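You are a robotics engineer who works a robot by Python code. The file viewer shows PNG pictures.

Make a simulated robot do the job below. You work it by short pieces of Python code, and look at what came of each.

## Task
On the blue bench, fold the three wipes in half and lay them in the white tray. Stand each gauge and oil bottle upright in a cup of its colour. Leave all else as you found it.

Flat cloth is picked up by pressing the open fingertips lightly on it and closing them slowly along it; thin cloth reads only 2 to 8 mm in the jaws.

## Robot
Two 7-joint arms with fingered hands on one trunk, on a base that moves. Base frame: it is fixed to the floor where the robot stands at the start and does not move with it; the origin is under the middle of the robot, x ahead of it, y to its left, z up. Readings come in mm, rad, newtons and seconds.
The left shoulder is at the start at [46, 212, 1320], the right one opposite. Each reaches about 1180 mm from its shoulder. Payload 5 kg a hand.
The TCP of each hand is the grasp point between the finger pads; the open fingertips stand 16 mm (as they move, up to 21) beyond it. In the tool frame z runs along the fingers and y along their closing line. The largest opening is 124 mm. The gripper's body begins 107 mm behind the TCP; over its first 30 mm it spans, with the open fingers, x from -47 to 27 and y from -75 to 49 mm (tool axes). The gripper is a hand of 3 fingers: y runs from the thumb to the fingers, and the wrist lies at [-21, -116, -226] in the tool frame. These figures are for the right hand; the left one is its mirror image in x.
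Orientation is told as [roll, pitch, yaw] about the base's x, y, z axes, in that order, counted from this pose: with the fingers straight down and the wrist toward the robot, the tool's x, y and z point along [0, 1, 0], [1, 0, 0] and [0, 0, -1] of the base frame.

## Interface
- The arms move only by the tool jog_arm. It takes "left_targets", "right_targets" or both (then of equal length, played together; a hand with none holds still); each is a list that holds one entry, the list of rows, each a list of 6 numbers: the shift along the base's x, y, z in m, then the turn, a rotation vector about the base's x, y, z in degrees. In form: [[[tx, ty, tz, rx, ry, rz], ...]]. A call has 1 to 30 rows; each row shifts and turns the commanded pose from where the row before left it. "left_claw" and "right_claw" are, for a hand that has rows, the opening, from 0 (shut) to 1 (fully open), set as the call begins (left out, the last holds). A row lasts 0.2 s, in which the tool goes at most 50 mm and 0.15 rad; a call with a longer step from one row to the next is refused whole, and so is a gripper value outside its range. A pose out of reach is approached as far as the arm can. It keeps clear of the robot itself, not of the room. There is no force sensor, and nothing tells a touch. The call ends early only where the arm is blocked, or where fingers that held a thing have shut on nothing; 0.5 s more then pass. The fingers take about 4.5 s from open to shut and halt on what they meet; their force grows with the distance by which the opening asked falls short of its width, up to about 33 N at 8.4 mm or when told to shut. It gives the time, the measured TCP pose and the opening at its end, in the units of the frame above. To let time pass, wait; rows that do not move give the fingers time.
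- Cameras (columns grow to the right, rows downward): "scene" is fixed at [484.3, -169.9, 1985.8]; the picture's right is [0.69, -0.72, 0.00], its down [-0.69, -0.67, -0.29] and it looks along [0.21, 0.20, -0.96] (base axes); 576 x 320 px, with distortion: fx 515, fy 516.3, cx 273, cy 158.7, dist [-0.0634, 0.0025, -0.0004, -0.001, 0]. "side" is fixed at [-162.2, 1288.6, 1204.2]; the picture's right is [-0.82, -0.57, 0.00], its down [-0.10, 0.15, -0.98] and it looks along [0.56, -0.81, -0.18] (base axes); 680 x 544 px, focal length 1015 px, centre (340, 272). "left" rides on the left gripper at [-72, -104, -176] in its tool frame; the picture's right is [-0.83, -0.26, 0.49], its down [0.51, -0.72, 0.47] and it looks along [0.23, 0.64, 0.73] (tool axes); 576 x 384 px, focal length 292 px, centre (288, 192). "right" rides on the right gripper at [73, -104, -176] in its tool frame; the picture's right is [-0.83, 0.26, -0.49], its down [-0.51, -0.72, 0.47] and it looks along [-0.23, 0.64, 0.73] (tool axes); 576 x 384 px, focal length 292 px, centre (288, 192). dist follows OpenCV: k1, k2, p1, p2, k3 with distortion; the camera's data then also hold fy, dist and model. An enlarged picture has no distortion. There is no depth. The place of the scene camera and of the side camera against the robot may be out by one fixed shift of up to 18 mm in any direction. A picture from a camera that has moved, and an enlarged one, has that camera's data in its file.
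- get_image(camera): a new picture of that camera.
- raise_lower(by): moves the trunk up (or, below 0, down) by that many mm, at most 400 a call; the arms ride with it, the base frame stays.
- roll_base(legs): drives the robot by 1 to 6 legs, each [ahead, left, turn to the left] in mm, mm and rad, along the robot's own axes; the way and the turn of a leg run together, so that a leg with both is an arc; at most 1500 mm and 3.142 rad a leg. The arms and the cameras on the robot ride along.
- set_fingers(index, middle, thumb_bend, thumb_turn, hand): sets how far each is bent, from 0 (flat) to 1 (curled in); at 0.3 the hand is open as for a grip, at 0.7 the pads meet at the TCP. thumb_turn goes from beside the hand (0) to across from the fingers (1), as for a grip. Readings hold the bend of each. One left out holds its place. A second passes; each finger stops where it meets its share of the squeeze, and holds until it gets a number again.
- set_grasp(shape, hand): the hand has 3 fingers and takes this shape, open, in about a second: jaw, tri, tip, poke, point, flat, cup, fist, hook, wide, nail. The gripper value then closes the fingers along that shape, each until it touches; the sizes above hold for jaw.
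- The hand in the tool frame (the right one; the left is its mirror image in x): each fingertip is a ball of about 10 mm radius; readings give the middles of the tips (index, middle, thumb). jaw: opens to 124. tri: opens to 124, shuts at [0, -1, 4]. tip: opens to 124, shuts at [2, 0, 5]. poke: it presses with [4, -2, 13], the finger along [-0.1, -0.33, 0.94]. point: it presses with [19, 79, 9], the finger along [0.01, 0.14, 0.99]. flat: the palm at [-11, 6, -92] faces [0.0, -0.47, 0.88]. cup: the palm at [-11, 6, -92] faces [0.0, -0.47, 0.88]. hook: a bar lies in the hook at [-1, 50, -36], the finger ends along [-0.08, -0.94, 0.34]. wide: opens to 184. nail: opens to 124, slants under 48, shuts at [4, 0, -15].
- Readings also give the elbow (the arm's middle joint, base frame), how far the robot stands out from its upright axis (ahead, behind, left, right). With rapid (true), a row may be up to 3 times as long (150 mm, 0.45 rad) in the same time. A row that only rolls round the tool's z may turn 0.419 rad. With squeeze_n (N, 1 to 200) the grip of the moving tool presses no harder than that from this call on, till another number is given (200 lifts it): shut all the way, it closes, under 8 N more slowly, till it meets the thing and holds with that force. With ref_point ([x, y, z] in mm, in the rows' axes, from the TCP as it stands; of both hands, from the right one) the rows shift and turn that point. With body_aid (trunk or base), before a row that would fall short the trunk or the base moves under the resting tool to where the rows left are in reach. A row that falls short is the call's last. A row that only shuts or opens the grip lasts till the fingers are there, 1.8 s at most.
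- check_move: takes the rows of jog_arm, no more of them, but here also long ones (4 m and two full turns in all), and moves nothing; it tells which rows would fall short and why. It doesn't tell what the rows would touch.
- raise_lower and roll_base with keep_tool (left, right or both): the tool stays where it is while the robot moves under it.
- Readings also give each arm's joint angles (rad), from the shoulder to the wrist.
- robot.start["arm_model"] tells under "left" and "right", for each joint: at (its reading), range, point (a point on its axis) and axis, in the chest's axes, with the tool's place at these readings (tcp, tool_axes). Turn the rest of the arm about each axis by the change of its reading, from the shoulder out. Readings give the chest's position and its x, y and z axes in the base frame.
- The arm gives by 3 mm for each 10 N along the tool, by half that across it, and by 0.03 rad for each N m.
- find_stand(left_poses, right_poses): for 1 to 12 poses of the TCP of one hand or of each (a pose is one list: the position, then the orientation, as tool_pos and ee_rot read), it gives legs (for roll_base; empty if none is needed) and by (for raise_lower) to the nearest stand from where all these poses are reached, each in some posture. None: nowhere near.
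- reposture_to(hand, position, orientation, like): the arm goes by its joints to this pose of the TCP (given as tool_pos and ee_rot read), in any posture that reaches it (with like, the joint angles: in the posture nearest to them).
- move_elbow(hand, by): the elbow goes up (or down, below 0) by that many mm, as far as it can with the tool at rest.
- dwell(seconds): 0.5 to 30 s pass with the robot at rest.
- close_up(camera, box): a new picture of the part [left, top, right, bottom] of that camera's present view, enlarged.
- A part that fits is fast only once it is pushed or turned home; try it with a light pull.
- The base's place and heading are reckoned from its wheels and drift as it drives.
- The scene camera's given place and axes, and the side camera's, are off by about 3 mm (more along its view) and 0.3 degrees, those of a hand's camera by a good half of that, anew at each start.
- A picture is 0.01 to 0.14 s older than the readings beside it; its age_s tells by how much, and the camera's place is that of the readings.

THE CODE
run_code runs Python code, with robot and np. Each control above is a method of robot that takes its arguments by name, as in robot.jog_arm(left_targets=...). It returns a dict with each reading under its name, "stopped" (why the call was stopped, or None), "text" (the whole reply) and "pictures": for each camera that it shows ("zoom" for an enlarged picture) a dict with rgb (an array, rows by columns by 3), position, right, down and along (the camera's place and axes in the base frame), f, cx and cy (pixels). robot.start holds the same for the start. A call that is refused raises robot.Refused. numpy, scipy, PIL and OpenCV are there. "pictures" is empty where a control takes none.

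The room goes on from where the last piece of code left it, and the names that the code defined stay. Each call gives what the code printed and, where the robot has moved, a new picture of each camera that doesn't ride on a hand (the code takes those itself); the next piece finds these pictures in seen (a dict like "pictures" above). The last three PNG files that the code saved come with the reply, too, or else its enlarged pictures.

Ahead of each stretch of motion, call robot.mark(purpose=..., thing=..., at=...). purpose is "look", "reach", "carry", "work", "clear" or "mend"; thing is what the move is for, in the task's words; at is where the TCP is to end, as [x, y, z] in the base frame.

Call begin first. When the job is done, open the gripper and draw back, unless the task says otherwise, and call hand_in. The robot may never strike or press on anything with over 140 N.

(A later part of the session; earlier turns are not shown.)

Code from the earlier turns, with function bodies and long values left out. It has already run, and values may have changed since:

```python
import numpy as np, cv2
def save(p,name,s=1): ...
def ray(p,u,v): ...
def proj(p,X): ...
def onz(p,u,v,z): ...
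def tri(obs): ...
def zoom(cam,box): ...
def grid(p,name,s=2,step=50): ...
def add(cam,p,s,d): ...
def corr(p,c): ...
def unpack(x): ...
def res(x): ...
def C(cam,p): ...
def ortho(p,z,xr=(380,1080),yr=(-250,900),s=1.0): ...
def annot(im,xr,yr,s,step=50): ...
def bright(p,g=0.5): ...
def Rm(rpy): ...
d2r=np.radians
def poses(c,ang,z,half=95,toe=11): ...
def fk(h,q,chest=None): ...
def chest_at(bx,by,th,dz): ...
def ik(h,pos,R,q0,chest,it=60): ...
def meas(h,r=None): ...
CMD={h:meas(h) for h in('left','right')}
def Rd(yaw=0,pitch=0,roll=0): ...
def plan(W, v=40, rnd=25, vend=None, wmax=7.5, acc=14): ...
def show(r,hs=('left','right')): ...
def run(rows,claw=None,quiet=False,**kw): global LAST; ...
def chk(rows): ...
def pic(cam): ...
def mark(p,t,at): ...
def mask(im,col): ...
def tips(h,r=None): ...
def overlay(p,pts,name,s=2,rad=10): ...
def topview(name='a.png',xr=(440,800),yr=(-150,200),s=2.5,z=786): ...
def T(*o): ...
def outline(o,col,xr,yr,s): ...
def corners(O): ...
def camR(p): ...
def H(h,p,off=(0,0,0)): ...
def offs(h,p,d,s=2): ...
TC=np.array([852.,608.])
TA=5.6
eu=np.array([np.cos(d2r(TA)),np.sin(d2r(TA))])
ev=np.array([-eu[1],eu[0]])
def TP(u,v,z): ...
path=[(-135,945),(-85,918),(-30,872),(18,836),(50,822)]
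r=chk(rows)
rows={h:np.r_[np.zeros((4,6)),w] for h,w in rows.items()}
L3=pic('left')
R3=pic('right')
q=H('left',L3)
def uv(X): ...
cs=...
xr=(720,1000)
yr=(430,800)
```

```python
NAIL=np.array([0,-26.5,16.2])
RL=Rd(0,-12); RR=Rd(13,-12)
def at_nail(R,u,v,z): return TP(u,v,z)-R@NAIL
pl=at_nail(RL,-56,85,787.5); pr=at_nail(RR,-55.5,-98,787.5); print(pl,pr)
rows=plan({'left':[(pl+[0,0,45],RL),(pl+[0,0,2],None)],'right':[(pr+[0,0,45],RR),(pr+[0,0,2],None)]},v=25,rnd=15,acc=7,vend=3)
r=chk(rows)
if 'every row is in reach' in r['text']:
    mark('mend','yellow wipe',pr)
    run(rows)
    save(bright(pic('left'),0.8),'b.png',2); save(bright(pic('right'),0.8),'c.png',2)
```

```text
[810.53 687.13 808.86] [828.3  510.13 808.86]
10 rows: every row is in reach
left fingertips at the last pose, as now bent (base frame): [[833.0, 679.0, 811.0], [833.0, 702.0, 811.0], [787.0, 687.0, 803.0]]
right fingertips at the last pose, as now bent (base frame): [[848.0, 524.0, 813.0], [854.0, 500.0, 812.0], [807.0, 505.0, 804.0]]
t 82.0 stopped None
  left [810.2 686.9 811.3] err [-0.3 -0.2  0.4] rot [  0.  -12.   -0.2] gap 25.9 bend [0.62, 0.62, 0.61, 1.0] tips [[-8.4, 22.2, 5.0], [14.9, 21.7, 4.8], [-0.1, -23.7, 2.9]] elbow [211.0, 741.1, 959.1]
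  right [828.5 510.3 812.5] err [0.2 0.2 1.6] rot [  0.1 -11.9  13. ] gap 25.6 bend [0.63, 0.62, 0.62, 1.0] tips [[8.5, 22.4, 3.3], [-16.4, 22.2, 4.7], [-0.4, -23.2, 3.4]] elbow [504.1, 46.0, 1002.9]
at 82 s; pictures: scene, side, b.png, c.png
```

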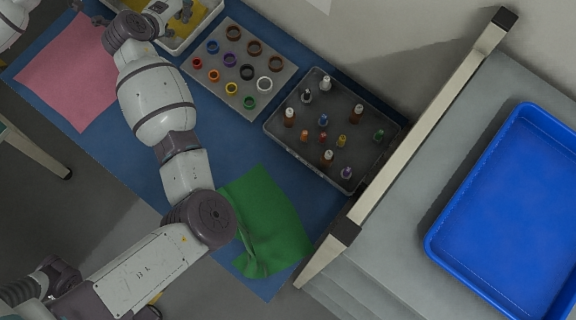

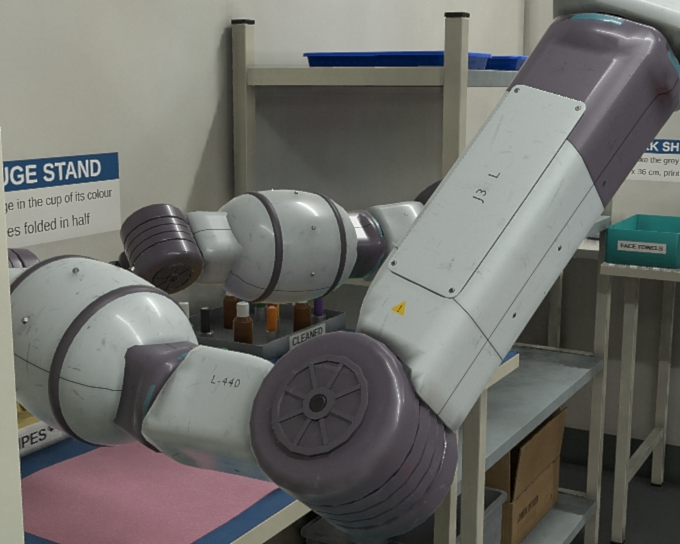

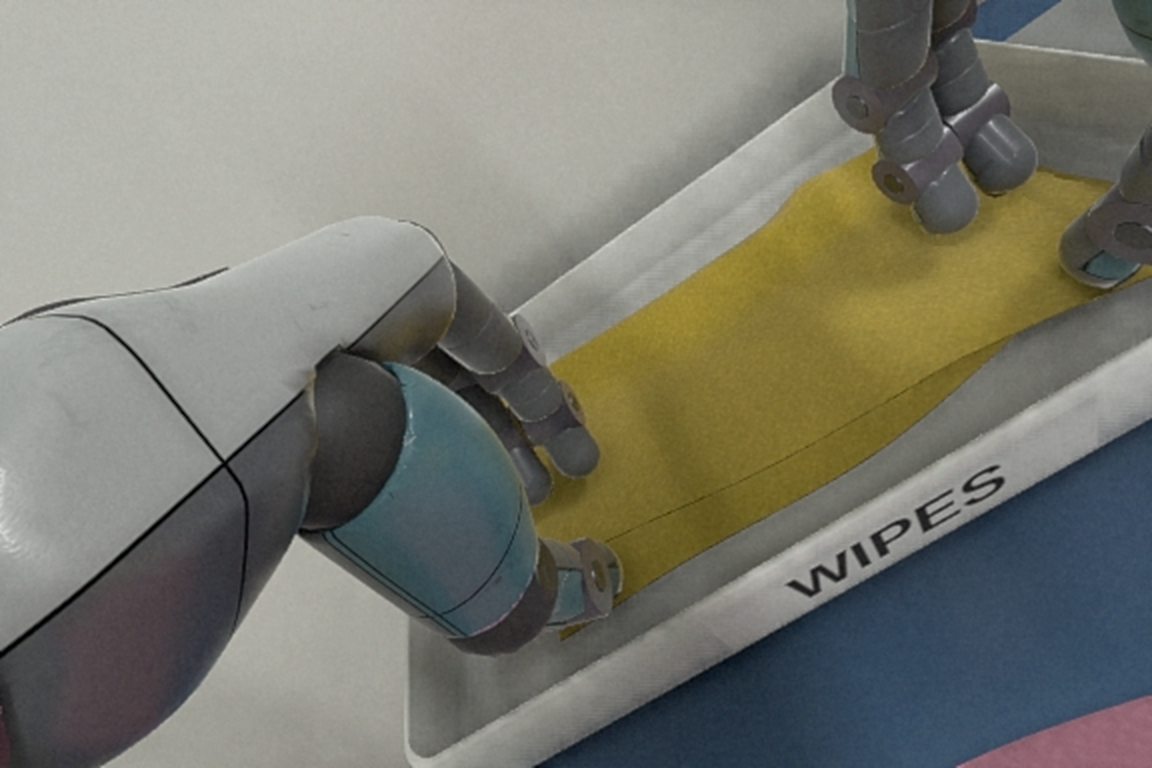

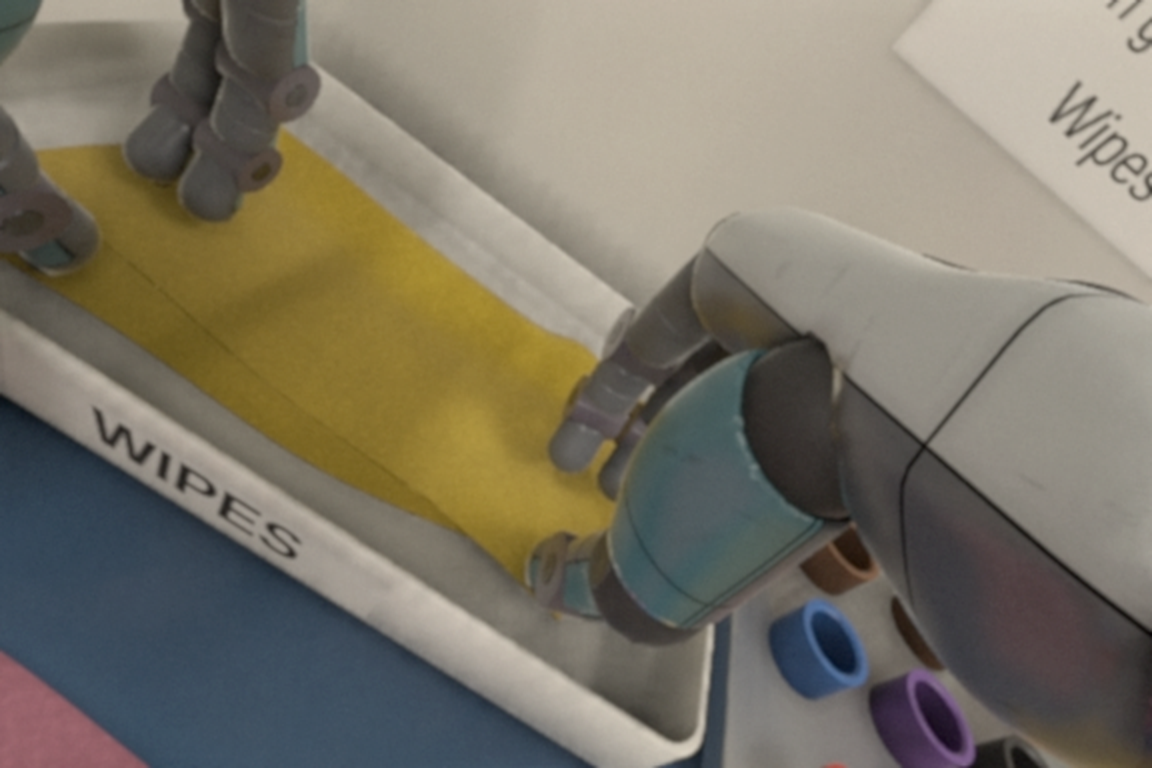

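```python
mark('mend','yellow wipe',pr+np.r_[-22*ev,0])
rl=np.zeros((2,6)); rl[0,2]=-0.0022; rr=np.zeros((2,6)); rr[0,2]=-0.001
r=run({'left':rl,'right':rr})
eL=meas('left')[0][2]-CMD['left'][0][2]; eR=meas('right')[0][2]-CMD['right'][0][2]
if eL>1.0 and eR>1.2:
    run(plan({'right':[(CMD['right'][0]+np.r_[-22*ev+1*eu,0],None)]},v=4,acc=3))
save(bright(pic('left'),0.8),'b.png',2); save(bright(pic('right'),0.8),'c.png',2)
```

```text
t 82.5 stopped None
  left [810.3 686.9 810.2] err [-0.2 -0.2  1.5] rot [  0.  -12.   -0.2] gap 26.1 bend [0.62, 0.62, 0.61, 1.0] tips [[-8.4, 22.2, 5.0], [14.9, 21.7, 4.8], [-0.1, -23.7, 2.9]] elbow [210.9, 740.1, 959.0]
  right [828.4 510.2 811.7] err [0.1 0.1 1.8] rot [  0.1 -11.9  13. ] gap 25.6 bend [0.63, 0.62, 0.62, 1.0] tips [[8.5, 22.4, 3.3], [-16.4, 22.2, 4.7], [-0.4, -23.2, 3.4]] elbow [504.1, 46.0, 1002.9]
t 84.2 stopped None
  right [830.9 488.1 811.4] err [-0.5 -0.2  1.5] rot [  0.1 -11.9  13. ] gap 25.8 bend [0.63, 0.62, 0.62, 1.0] tips [[8.5, 22.4, 3.3], [-16.4, 22.2, 4.7], [-0.4, -23.2, 3.4]] elbow [505.0, 24.0, 1003.0]
at 84 s; pictures: scene, side, b.png, c.png
```

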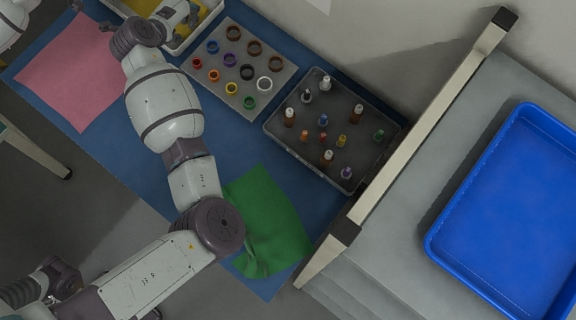

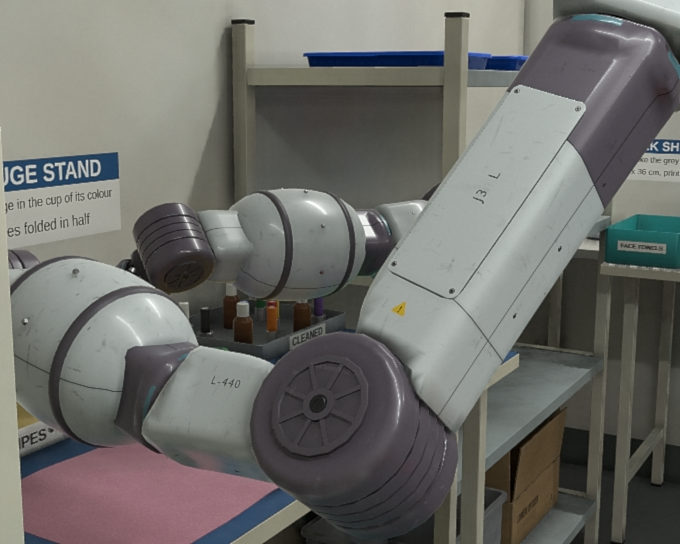

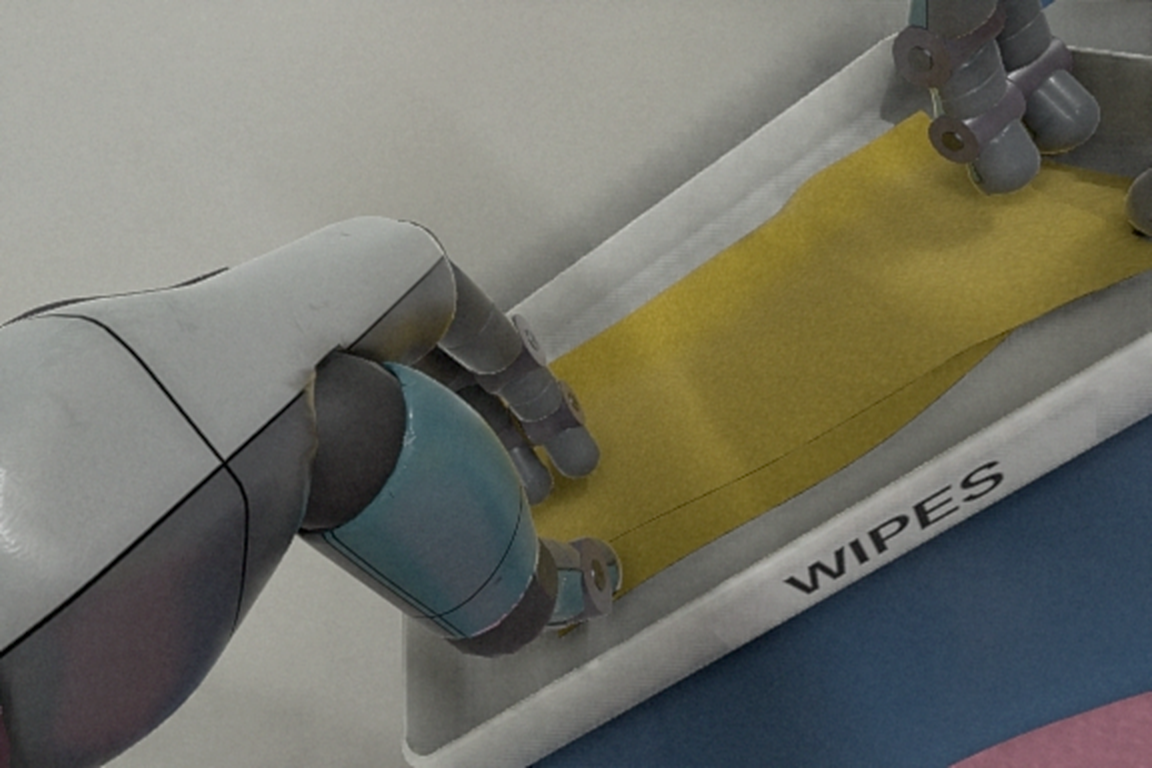

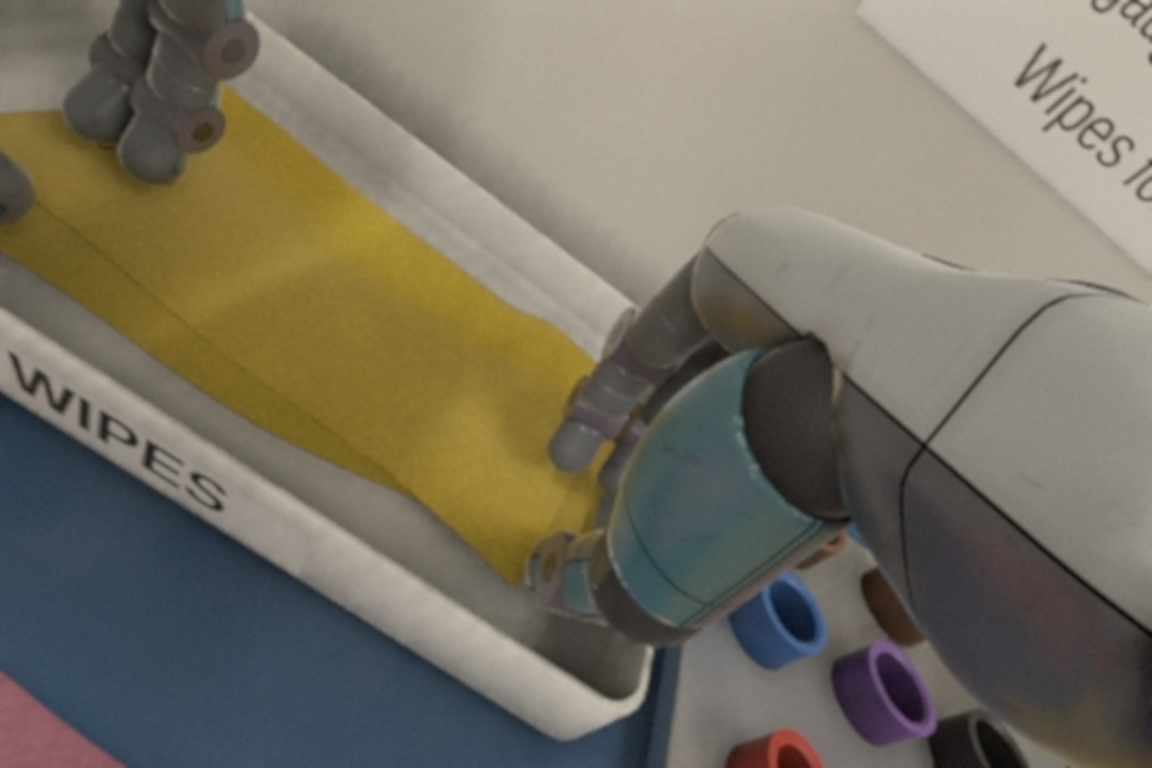

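```python
mark('mend','yellow wipe',CMD['right'][0]+np.r_[52*eu+22*ev,40])
run(plan({'left':[(CMD['left'][0]+[8,0,25],None),(CMD['left'][0]+np.r_[52*eu,42],None)],'right':[(CMD['right'][0]+np.r_[8*eu+5*ev,25],None),(CMD['right'][0]+np.r_[52*eu+22*ev,42],None)]},v=18,acc=7,rnd=12))
for h in('left','right'): LAST=robot.set_fingers(hand=h,thumb_bend=0.27)
show(LAST)
L4=pic('left'); save(bright(L4,0.8),'b.png',2); save(bright(pic('right'),0.8),'c.png',2)
```

```text
t 85.8 stopped None
  left [862.2 692.4 851.4] err [-0.1  0.2  0.7] rot [  0.  -12.   -0.3] gap 25.1 bend [0.62, 0.62, 0.62, 1.0] tips [[-8.4, 22.2, 5.0], [14.9, 21.7, 4.8], [-0.7, -21.9, 4.2]] elbow [265.0, 734.9, 976.8]
  right [880.8 515.2 852.7] err [-0.2 -0.1  0.8] rot [  0.  -11.8  13. ] gap 25.8 bend [0.63, 0.62, 0.62, 1.0] tips [[8.5, 22.4, 3.3], [-16.4, 22.2, 4.7], [-0.4, -23.2, 3.4]] elbow [529.9, 62.9, 1036.1]
t 87.7 stopped None
  left [862.2 692.5 851.6] err [-0.1  0.3  0.9] rot [  0.  -12.   -0.2] gap 82.9 bend [0.62, 0.62, 0.33, 1.0] tips [[-8.4, 22.2, 5.0], [14.9, 21.7, 4.8], [9.3, -74.0, 1.0]] elbow [265.0, 734.9, 976.8]
  right [880.9 515.4 853.1] err [-0.1  0.1  1.2] rot [  0.  -11.9  13. ] gap 75.8 bend [0.63, 0.62, 0.34, 1.0] tips [[8.5, 22.4, 3.3], [-16.4, 22.2, 4.7], [-8.1, -67.9, 3.3]] elbow [529.9, 63.9, 1036.0]
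at 88 s; pictures: scene, side, b.png, c.png
```

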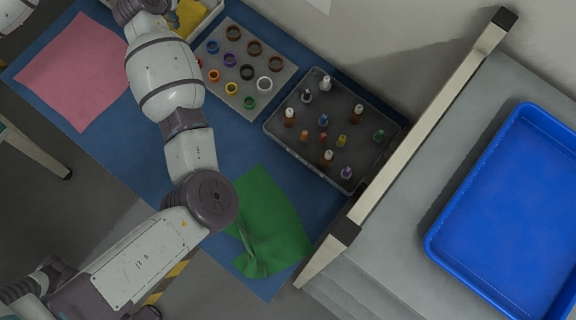

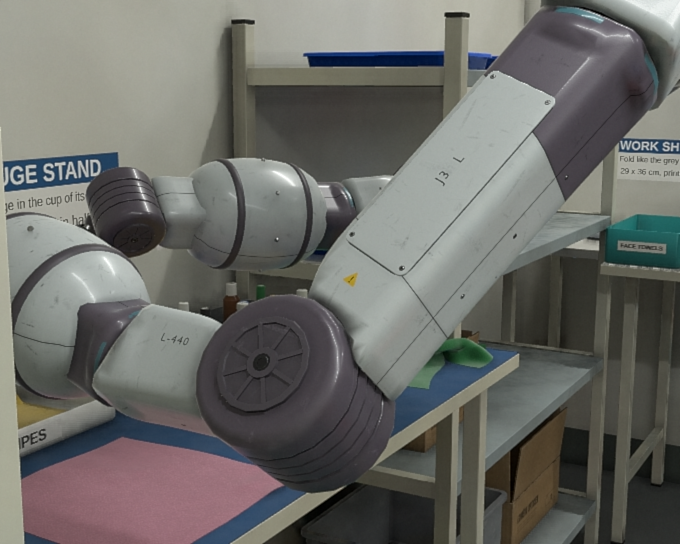

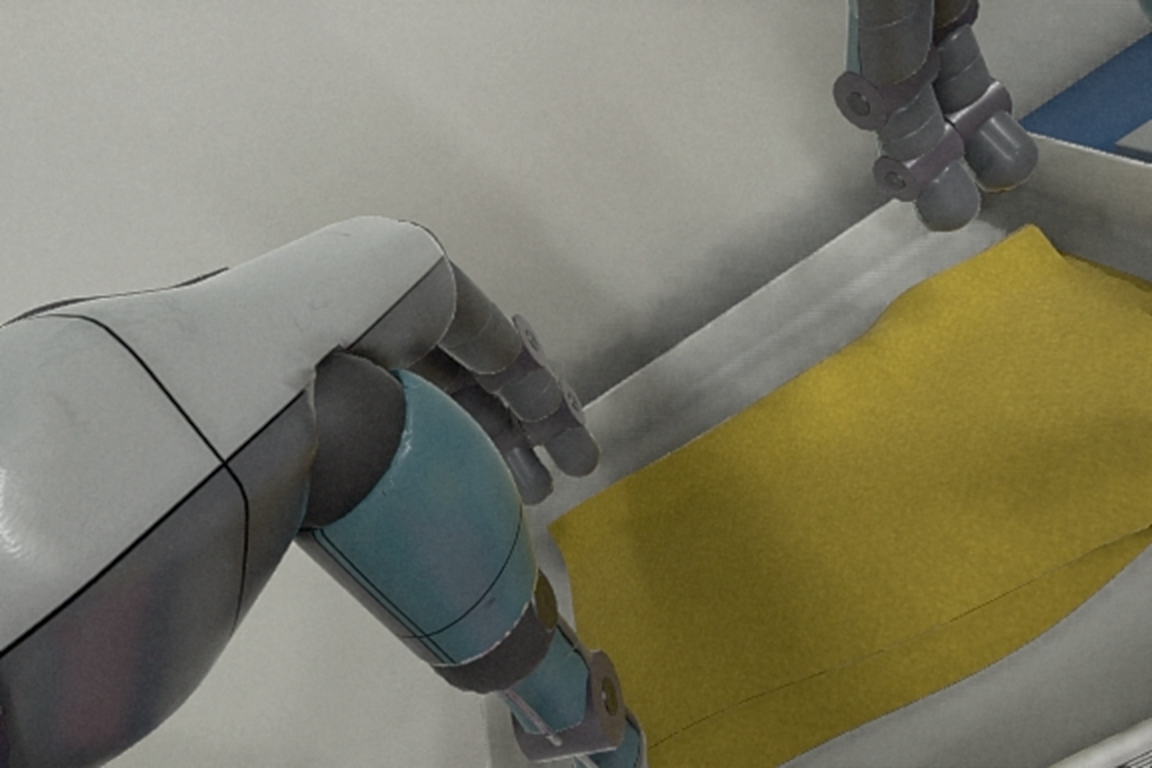

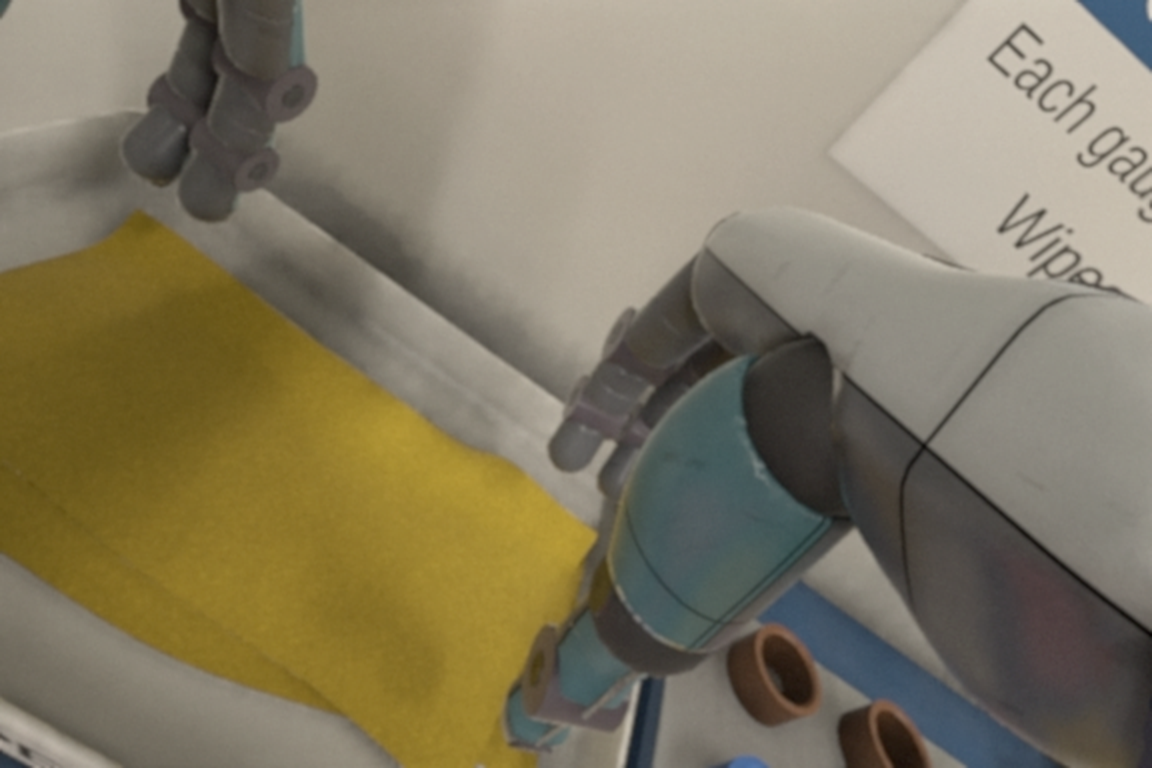

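```python
r=robot.get_image(camera='left'); print(r.keys())
g=robot.check_move(left_targets=[[[0]*6]],right_targets=[[[0]*6]]); print(g['text'])
TH={}
for h in('left','right'):
    X=np.array(g[h+' fingertips at the last pose, as now bent (base frame)'])[2]; p,R=meas(h); TH[h]=R.T@(X-p); print(h,TH[h])
```

```text
dict_keys(['stopped', 'text', 'taken', 'pictures'])
every row is in reach
left fingertips at the last pose, as now bent (base frame): [[885.0, 684.0, 851.0], [885.0, 707.0, 851.0], [790.0, 701.0, 835.0]]
right fingertips at the last pose, as now bent (base frame): [[901.0, 529.0, 854.0], [907.0, 505.0, 853.0], [819.0, 493.0, 836.0]]
left [  8.21 -74.11   1.25]
right [ -7.89 -67.48   3.24]
at 88 s; pictures: scene, side
```

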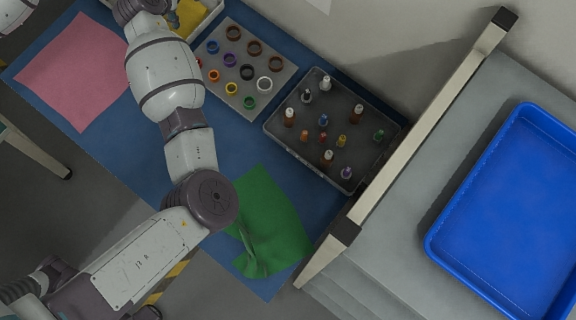

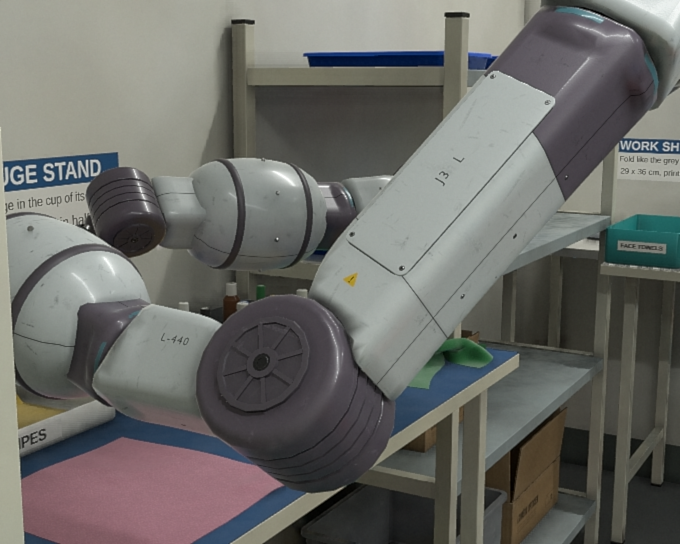

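```python
RL=Rd(-2,-7); RR=Rd(13,-7)
pl=TP(-55,97,800.5)-RL@TH['left']; pr=TP(-56,-98,801.5)-RR@TH['right']; print(pl,pr)
rows=plan({'left':[(pl+[0,0,18],RL),(pl,None)],'right':[(pr+[0,0,18],RR),(pr,None)]},v=12,rnd=10,acc=6,vend=3)
r=chk(rows)
if 'every row is in reach' in r['text']:
    mark('mend','yellow wipe',pr)
    run(rows)
    for h in('left','right'): print(h,uv(tips(h)[2]),tips(h)[:,2])
    save(bright(pic('left'),0.8),'b.png',2); save(bright(pic('right'),0.8),'c.png',2)
```

```text
[860.87 688.4  810.77] [868.93 527.67 812.93]
6 rows: every row is in reach
left fingertips at the last pose, as now bent (base frame): [[883.0, 680.0, 809.0], [884.0, 703.0, 809.0], [788.0, 700.0, 801.0]]
right fingertips at the last pose, as now bent (base frame): [[889.0, 541.0, 813.0], [895.0, 517.0, 812.0], [806.0, 505.0, 803.0]]
t 89.2 stopped None
  left [860.7 688.1 811.1] err [-0.2 -0.3  0.3] rot [ 0. -7. -2.] gap 82.9 bend [0.62, 0.62, 0.33, 1.0] tips [[-8.4, 22.2, 5.0], [14.9, 21.7, 4.8], [9.3, -74.0, 1.0]] elbow [278.1, 728.0, 978.1]
  right [869.5 527.6 814.2] err [ 0.6 -0.1  1.3] rot [ 0.1 -7.  13. ] gap 82.2 bend [0.63, 0.62, 0.33, 1.0] tips [[8.5, 22.4, 3.3], [-16.4, 22.2, 4.7], [-8.6, -74.3, 0.5]] elbow [522.0, 86.0, 1030.0]
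left [-54.98  97.79] [808.84 808.98 801.1 ]
right [-62.39 -99.75] [813.67 812.2  804.64]
at 89 s; pictures: scene, side, b.png, c.png
```

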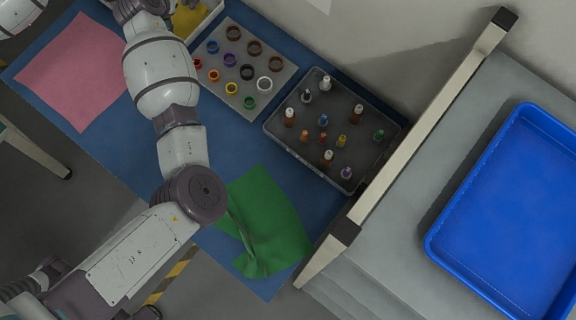

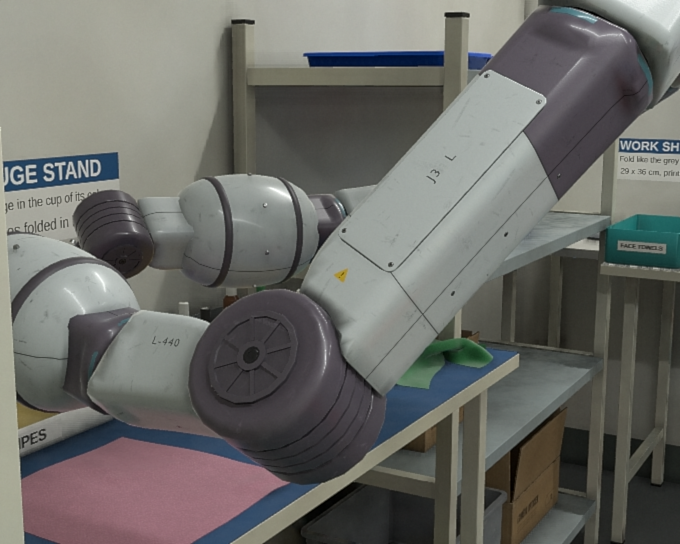

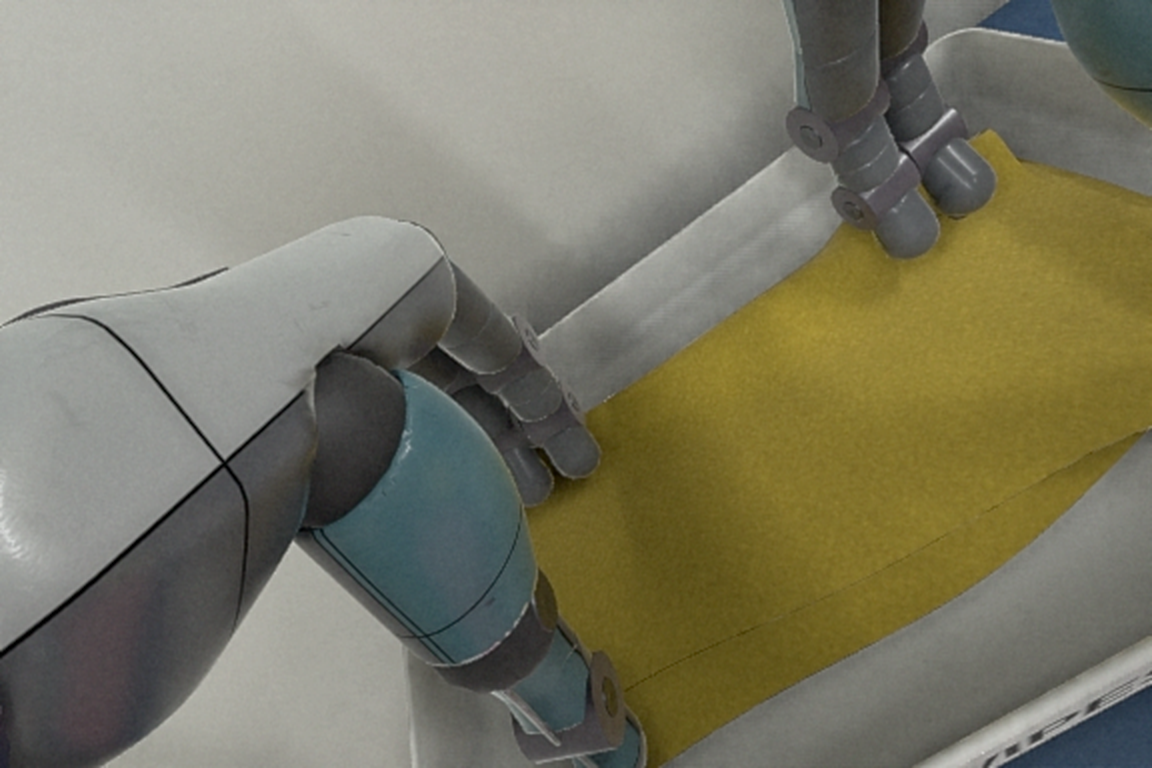

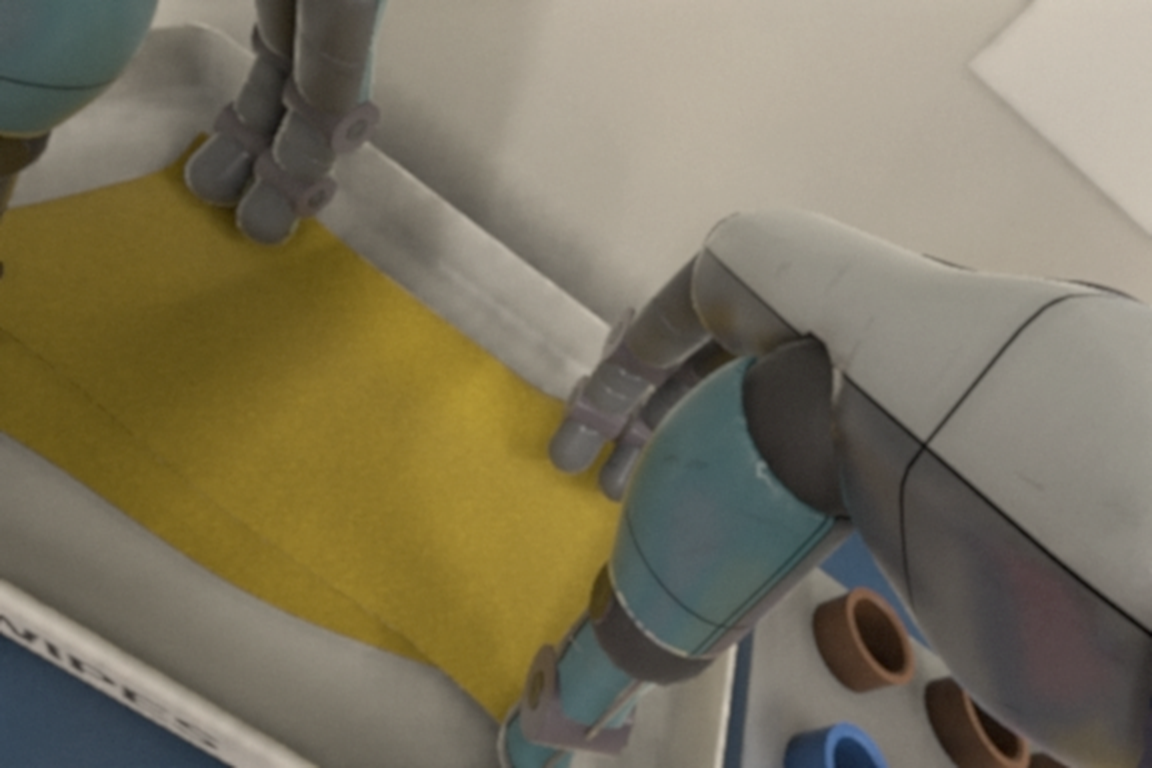

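```python
mark('mend','yellow wipe',CMD['right'][0]+np.r_[6*eu-20*ev,-5])
rl=np.zeros((3,6)); rl[1,2]=-0.0018; rl[2,2]=-0.0012
rr=np.zeros((3,6)); rr[0,:2]=(6*eu+2*ev)/1000; rr[0,2]=-0.001; rr[1,2]=-0.003; rr[2,2]=-0.0012
run({'left':rl,'right':rr})
for h in('left','right'): print(h,uv(tips(h)[2]),tips(h)[:,2])
```

```text
t 90.3 stopped None
  left [860.7 688.4 809. ] err [-0.2 -0.   1.2] rot [ 0.  -6.9 -2. ] gap 82.9 bend [0.62, 0.62, 0.33, 1.0] tips [[-8.4, 22.2, 5.0], [14.9, 21.7, 4.8], [9.3, -74.0, 1.0]] elbow [277.9, 726.9, 978.0]
  right [874.5 530.8 809.7] err [-0.2  0.6  2. ] rot [ 0.1 -6.9 13. ] gap 82.4 bend [0.63, 0.62, 0.33, 1.0] tips [[8.5, 22.4, 3.3], [-16.4, 22.2, 4.7], [-8.6, -74.3, 0.5]] elbow [524.0, 91.1, 1033.9]
left [-54.97  98.09] [806.69 806.83 799.15]
right [-57.11 -97.05] [809.14 807.68 800.22]
at 90 s; pictures: scene, side
```

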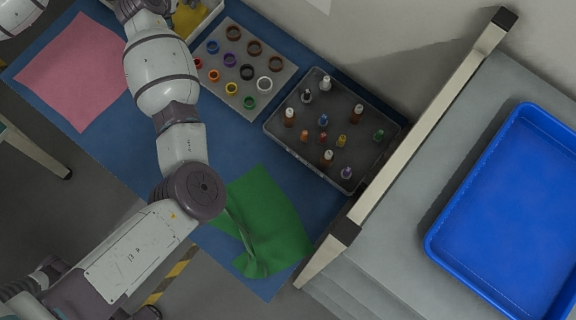

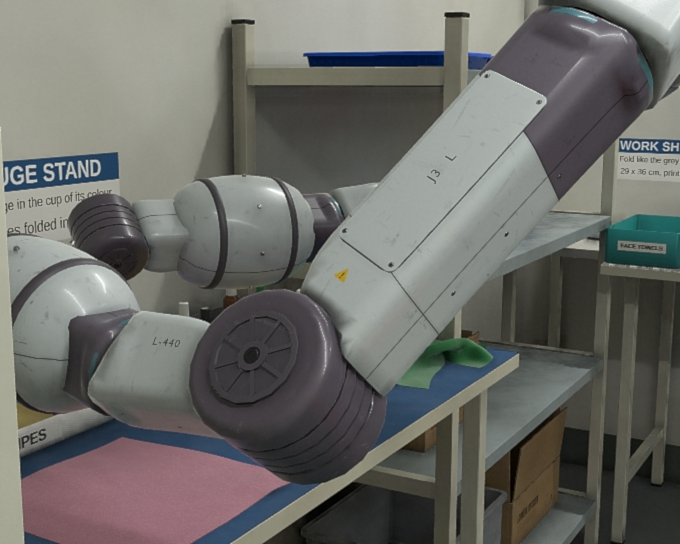

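```python
rl=np.zeros((8,6)); rl[0,2]=-0.0007
rr=np.zeros((8,6)); rr[0,2]=-0.0009; rr[1:,:2]=np.outer(np.array([2,3,4,4,4,4,2]),(-ev+0.1*eu))/1000
run({'left':rl,'right':rr})
save(bright(pic('left'),0.8),'b.png',2); save(bright(pic('right'),0.8),'c.png',2)
```

```text
t 92.1 stopped None
  left [860.4 688.2 808.8] err [-0.5 -0.2  1.7] rot [ 0.  -6.8 -2. ] gap 82.9 bend [0.62, 0.62, 0.33, 1.0] tips [[-8.4, 22.2, 5.0], [14.9, 21.7, 4.8], [9.3, -74.0, 1.0]] elbow [279.1, 726.9, 978.0]
  right [878.7 507.4 808.7] err [-0.5 -0.2  1.9] rot [ 0.1 -6.7 12.9] gap 82.9 bend [0.63, 0.62, 0.33, 1.0] tips [[8.5, 22.4, 3.3], [-16.4, 22.2, 4.7], [-7.8, -74.5, 1.4]] elbow [525.0, 70.9, 1029.9]
at 92 s; pictures: scene, side, b.png, c.png
```

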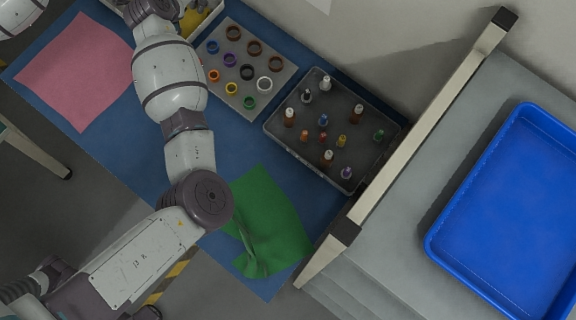

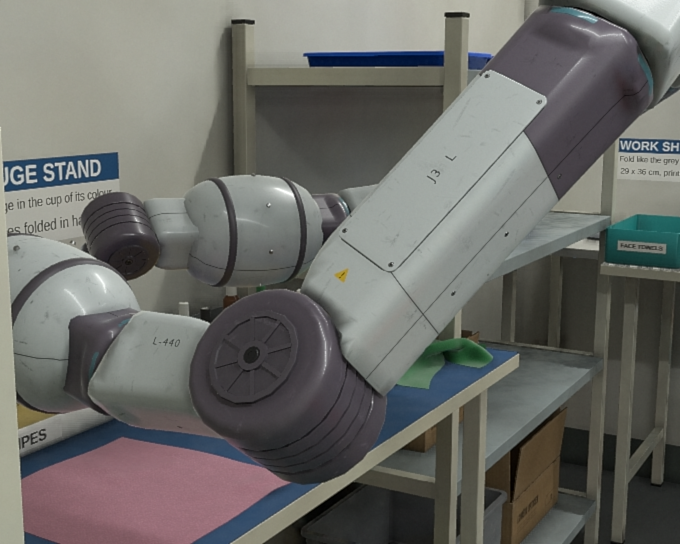

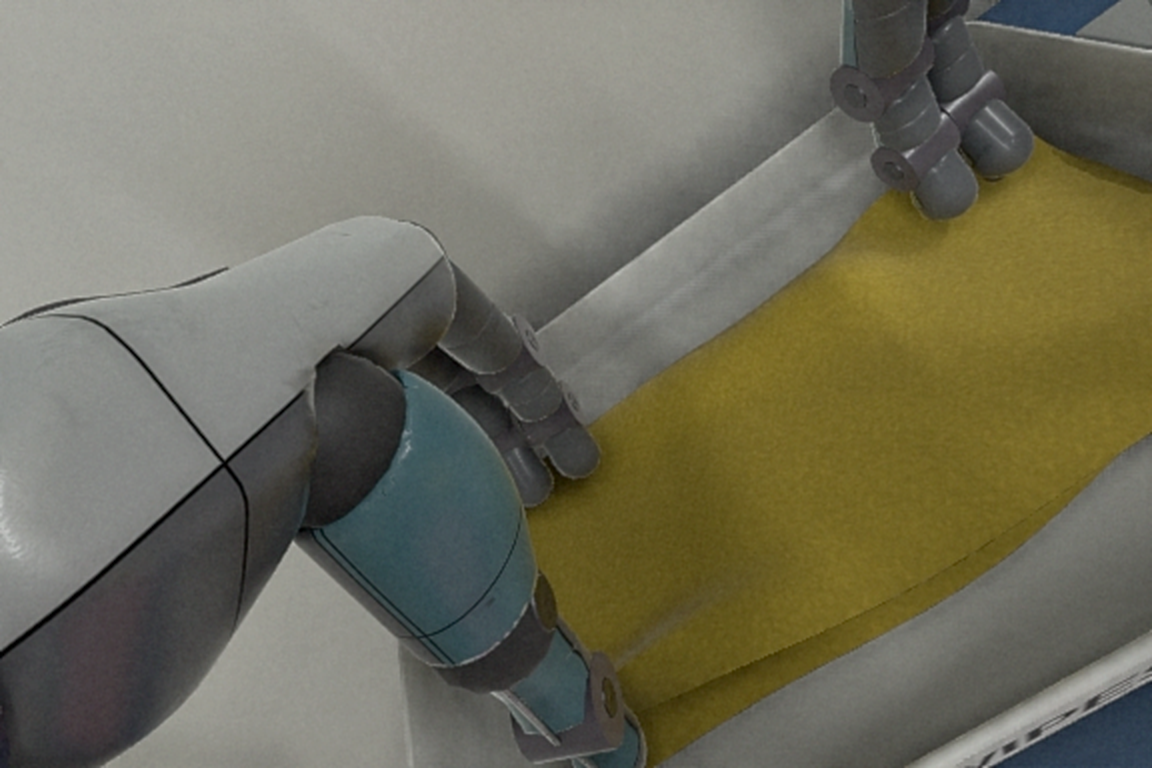

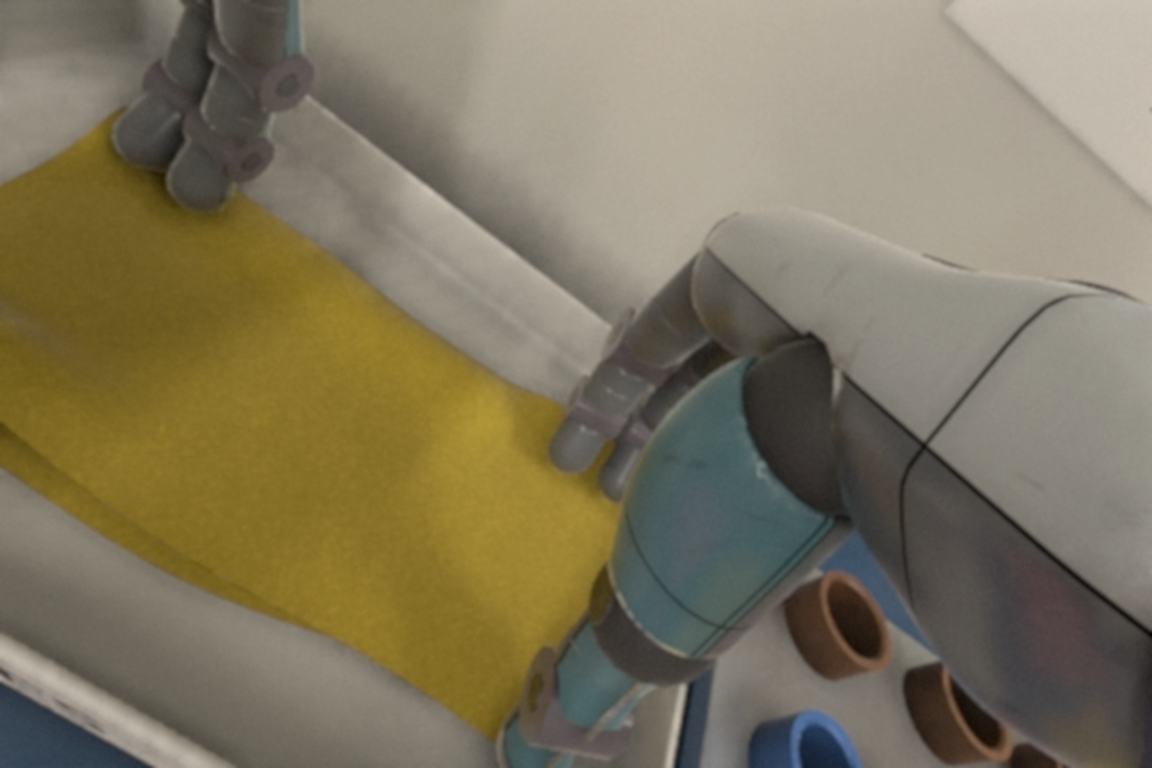

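```python
mark('clear','yellow wipe',TP(-60,-92,925))
rows=plan({'left':[(CMD['left'][0]+[0,0,55],None),(TP(-60,92,925),Rd(0))],'right':[(CMD['right'][0]+[0,0,55],None),(TP(-60,-92,925),Rd(11))]},v=25,rnd=25,acc=7)
run({h:w[:3] for h,w in rows.items()},quiet=True)
run({h:np.r_[w[3:],np.zeros((2,6))] for h,w in rows.items()},claw=0.345)
L3=pic('left');R3=pic('right')
save(bright(L3,0.8),'b.png',2); save(bright(R3,0.8),'c.png',2)
xr=(720,1000);yr=(430,800)
save(annot(bright(ortho(H('left',L3),791,xr,yr,3),.8),xr,yr,3,25),'a.png')
```

```text
t 95.2 stopped None
  left [783.5 694.1 925.5] err [0.2 0.4 0.5] rot [0.1 0.1 0.2] gap 43.0 bend [0.57, 0.57, 0.56, 1.0] tips [[-7.9, 30.2, 4.0], [15.0, 30.4, 5.0], [0.0, -33.7, 3.1]] elbow [253.0, 777.8, 1010.2]
  right [801.7 511.2 926.6] err [0.4 0.6 1.6] rot [-0.2 -0.1 11.1] gap 42.9 bend [0.56, 0.56, 0.56, 1.0] tips [[8.9, 31.0, 5.1], [-15.5, 31.2, 4.2], [0.2, -32.7, 3.9]] elbow [541.9, 64.0, 1052.8]
at 95 s; pictures: scene, side, b.png, c.png, a.png
```

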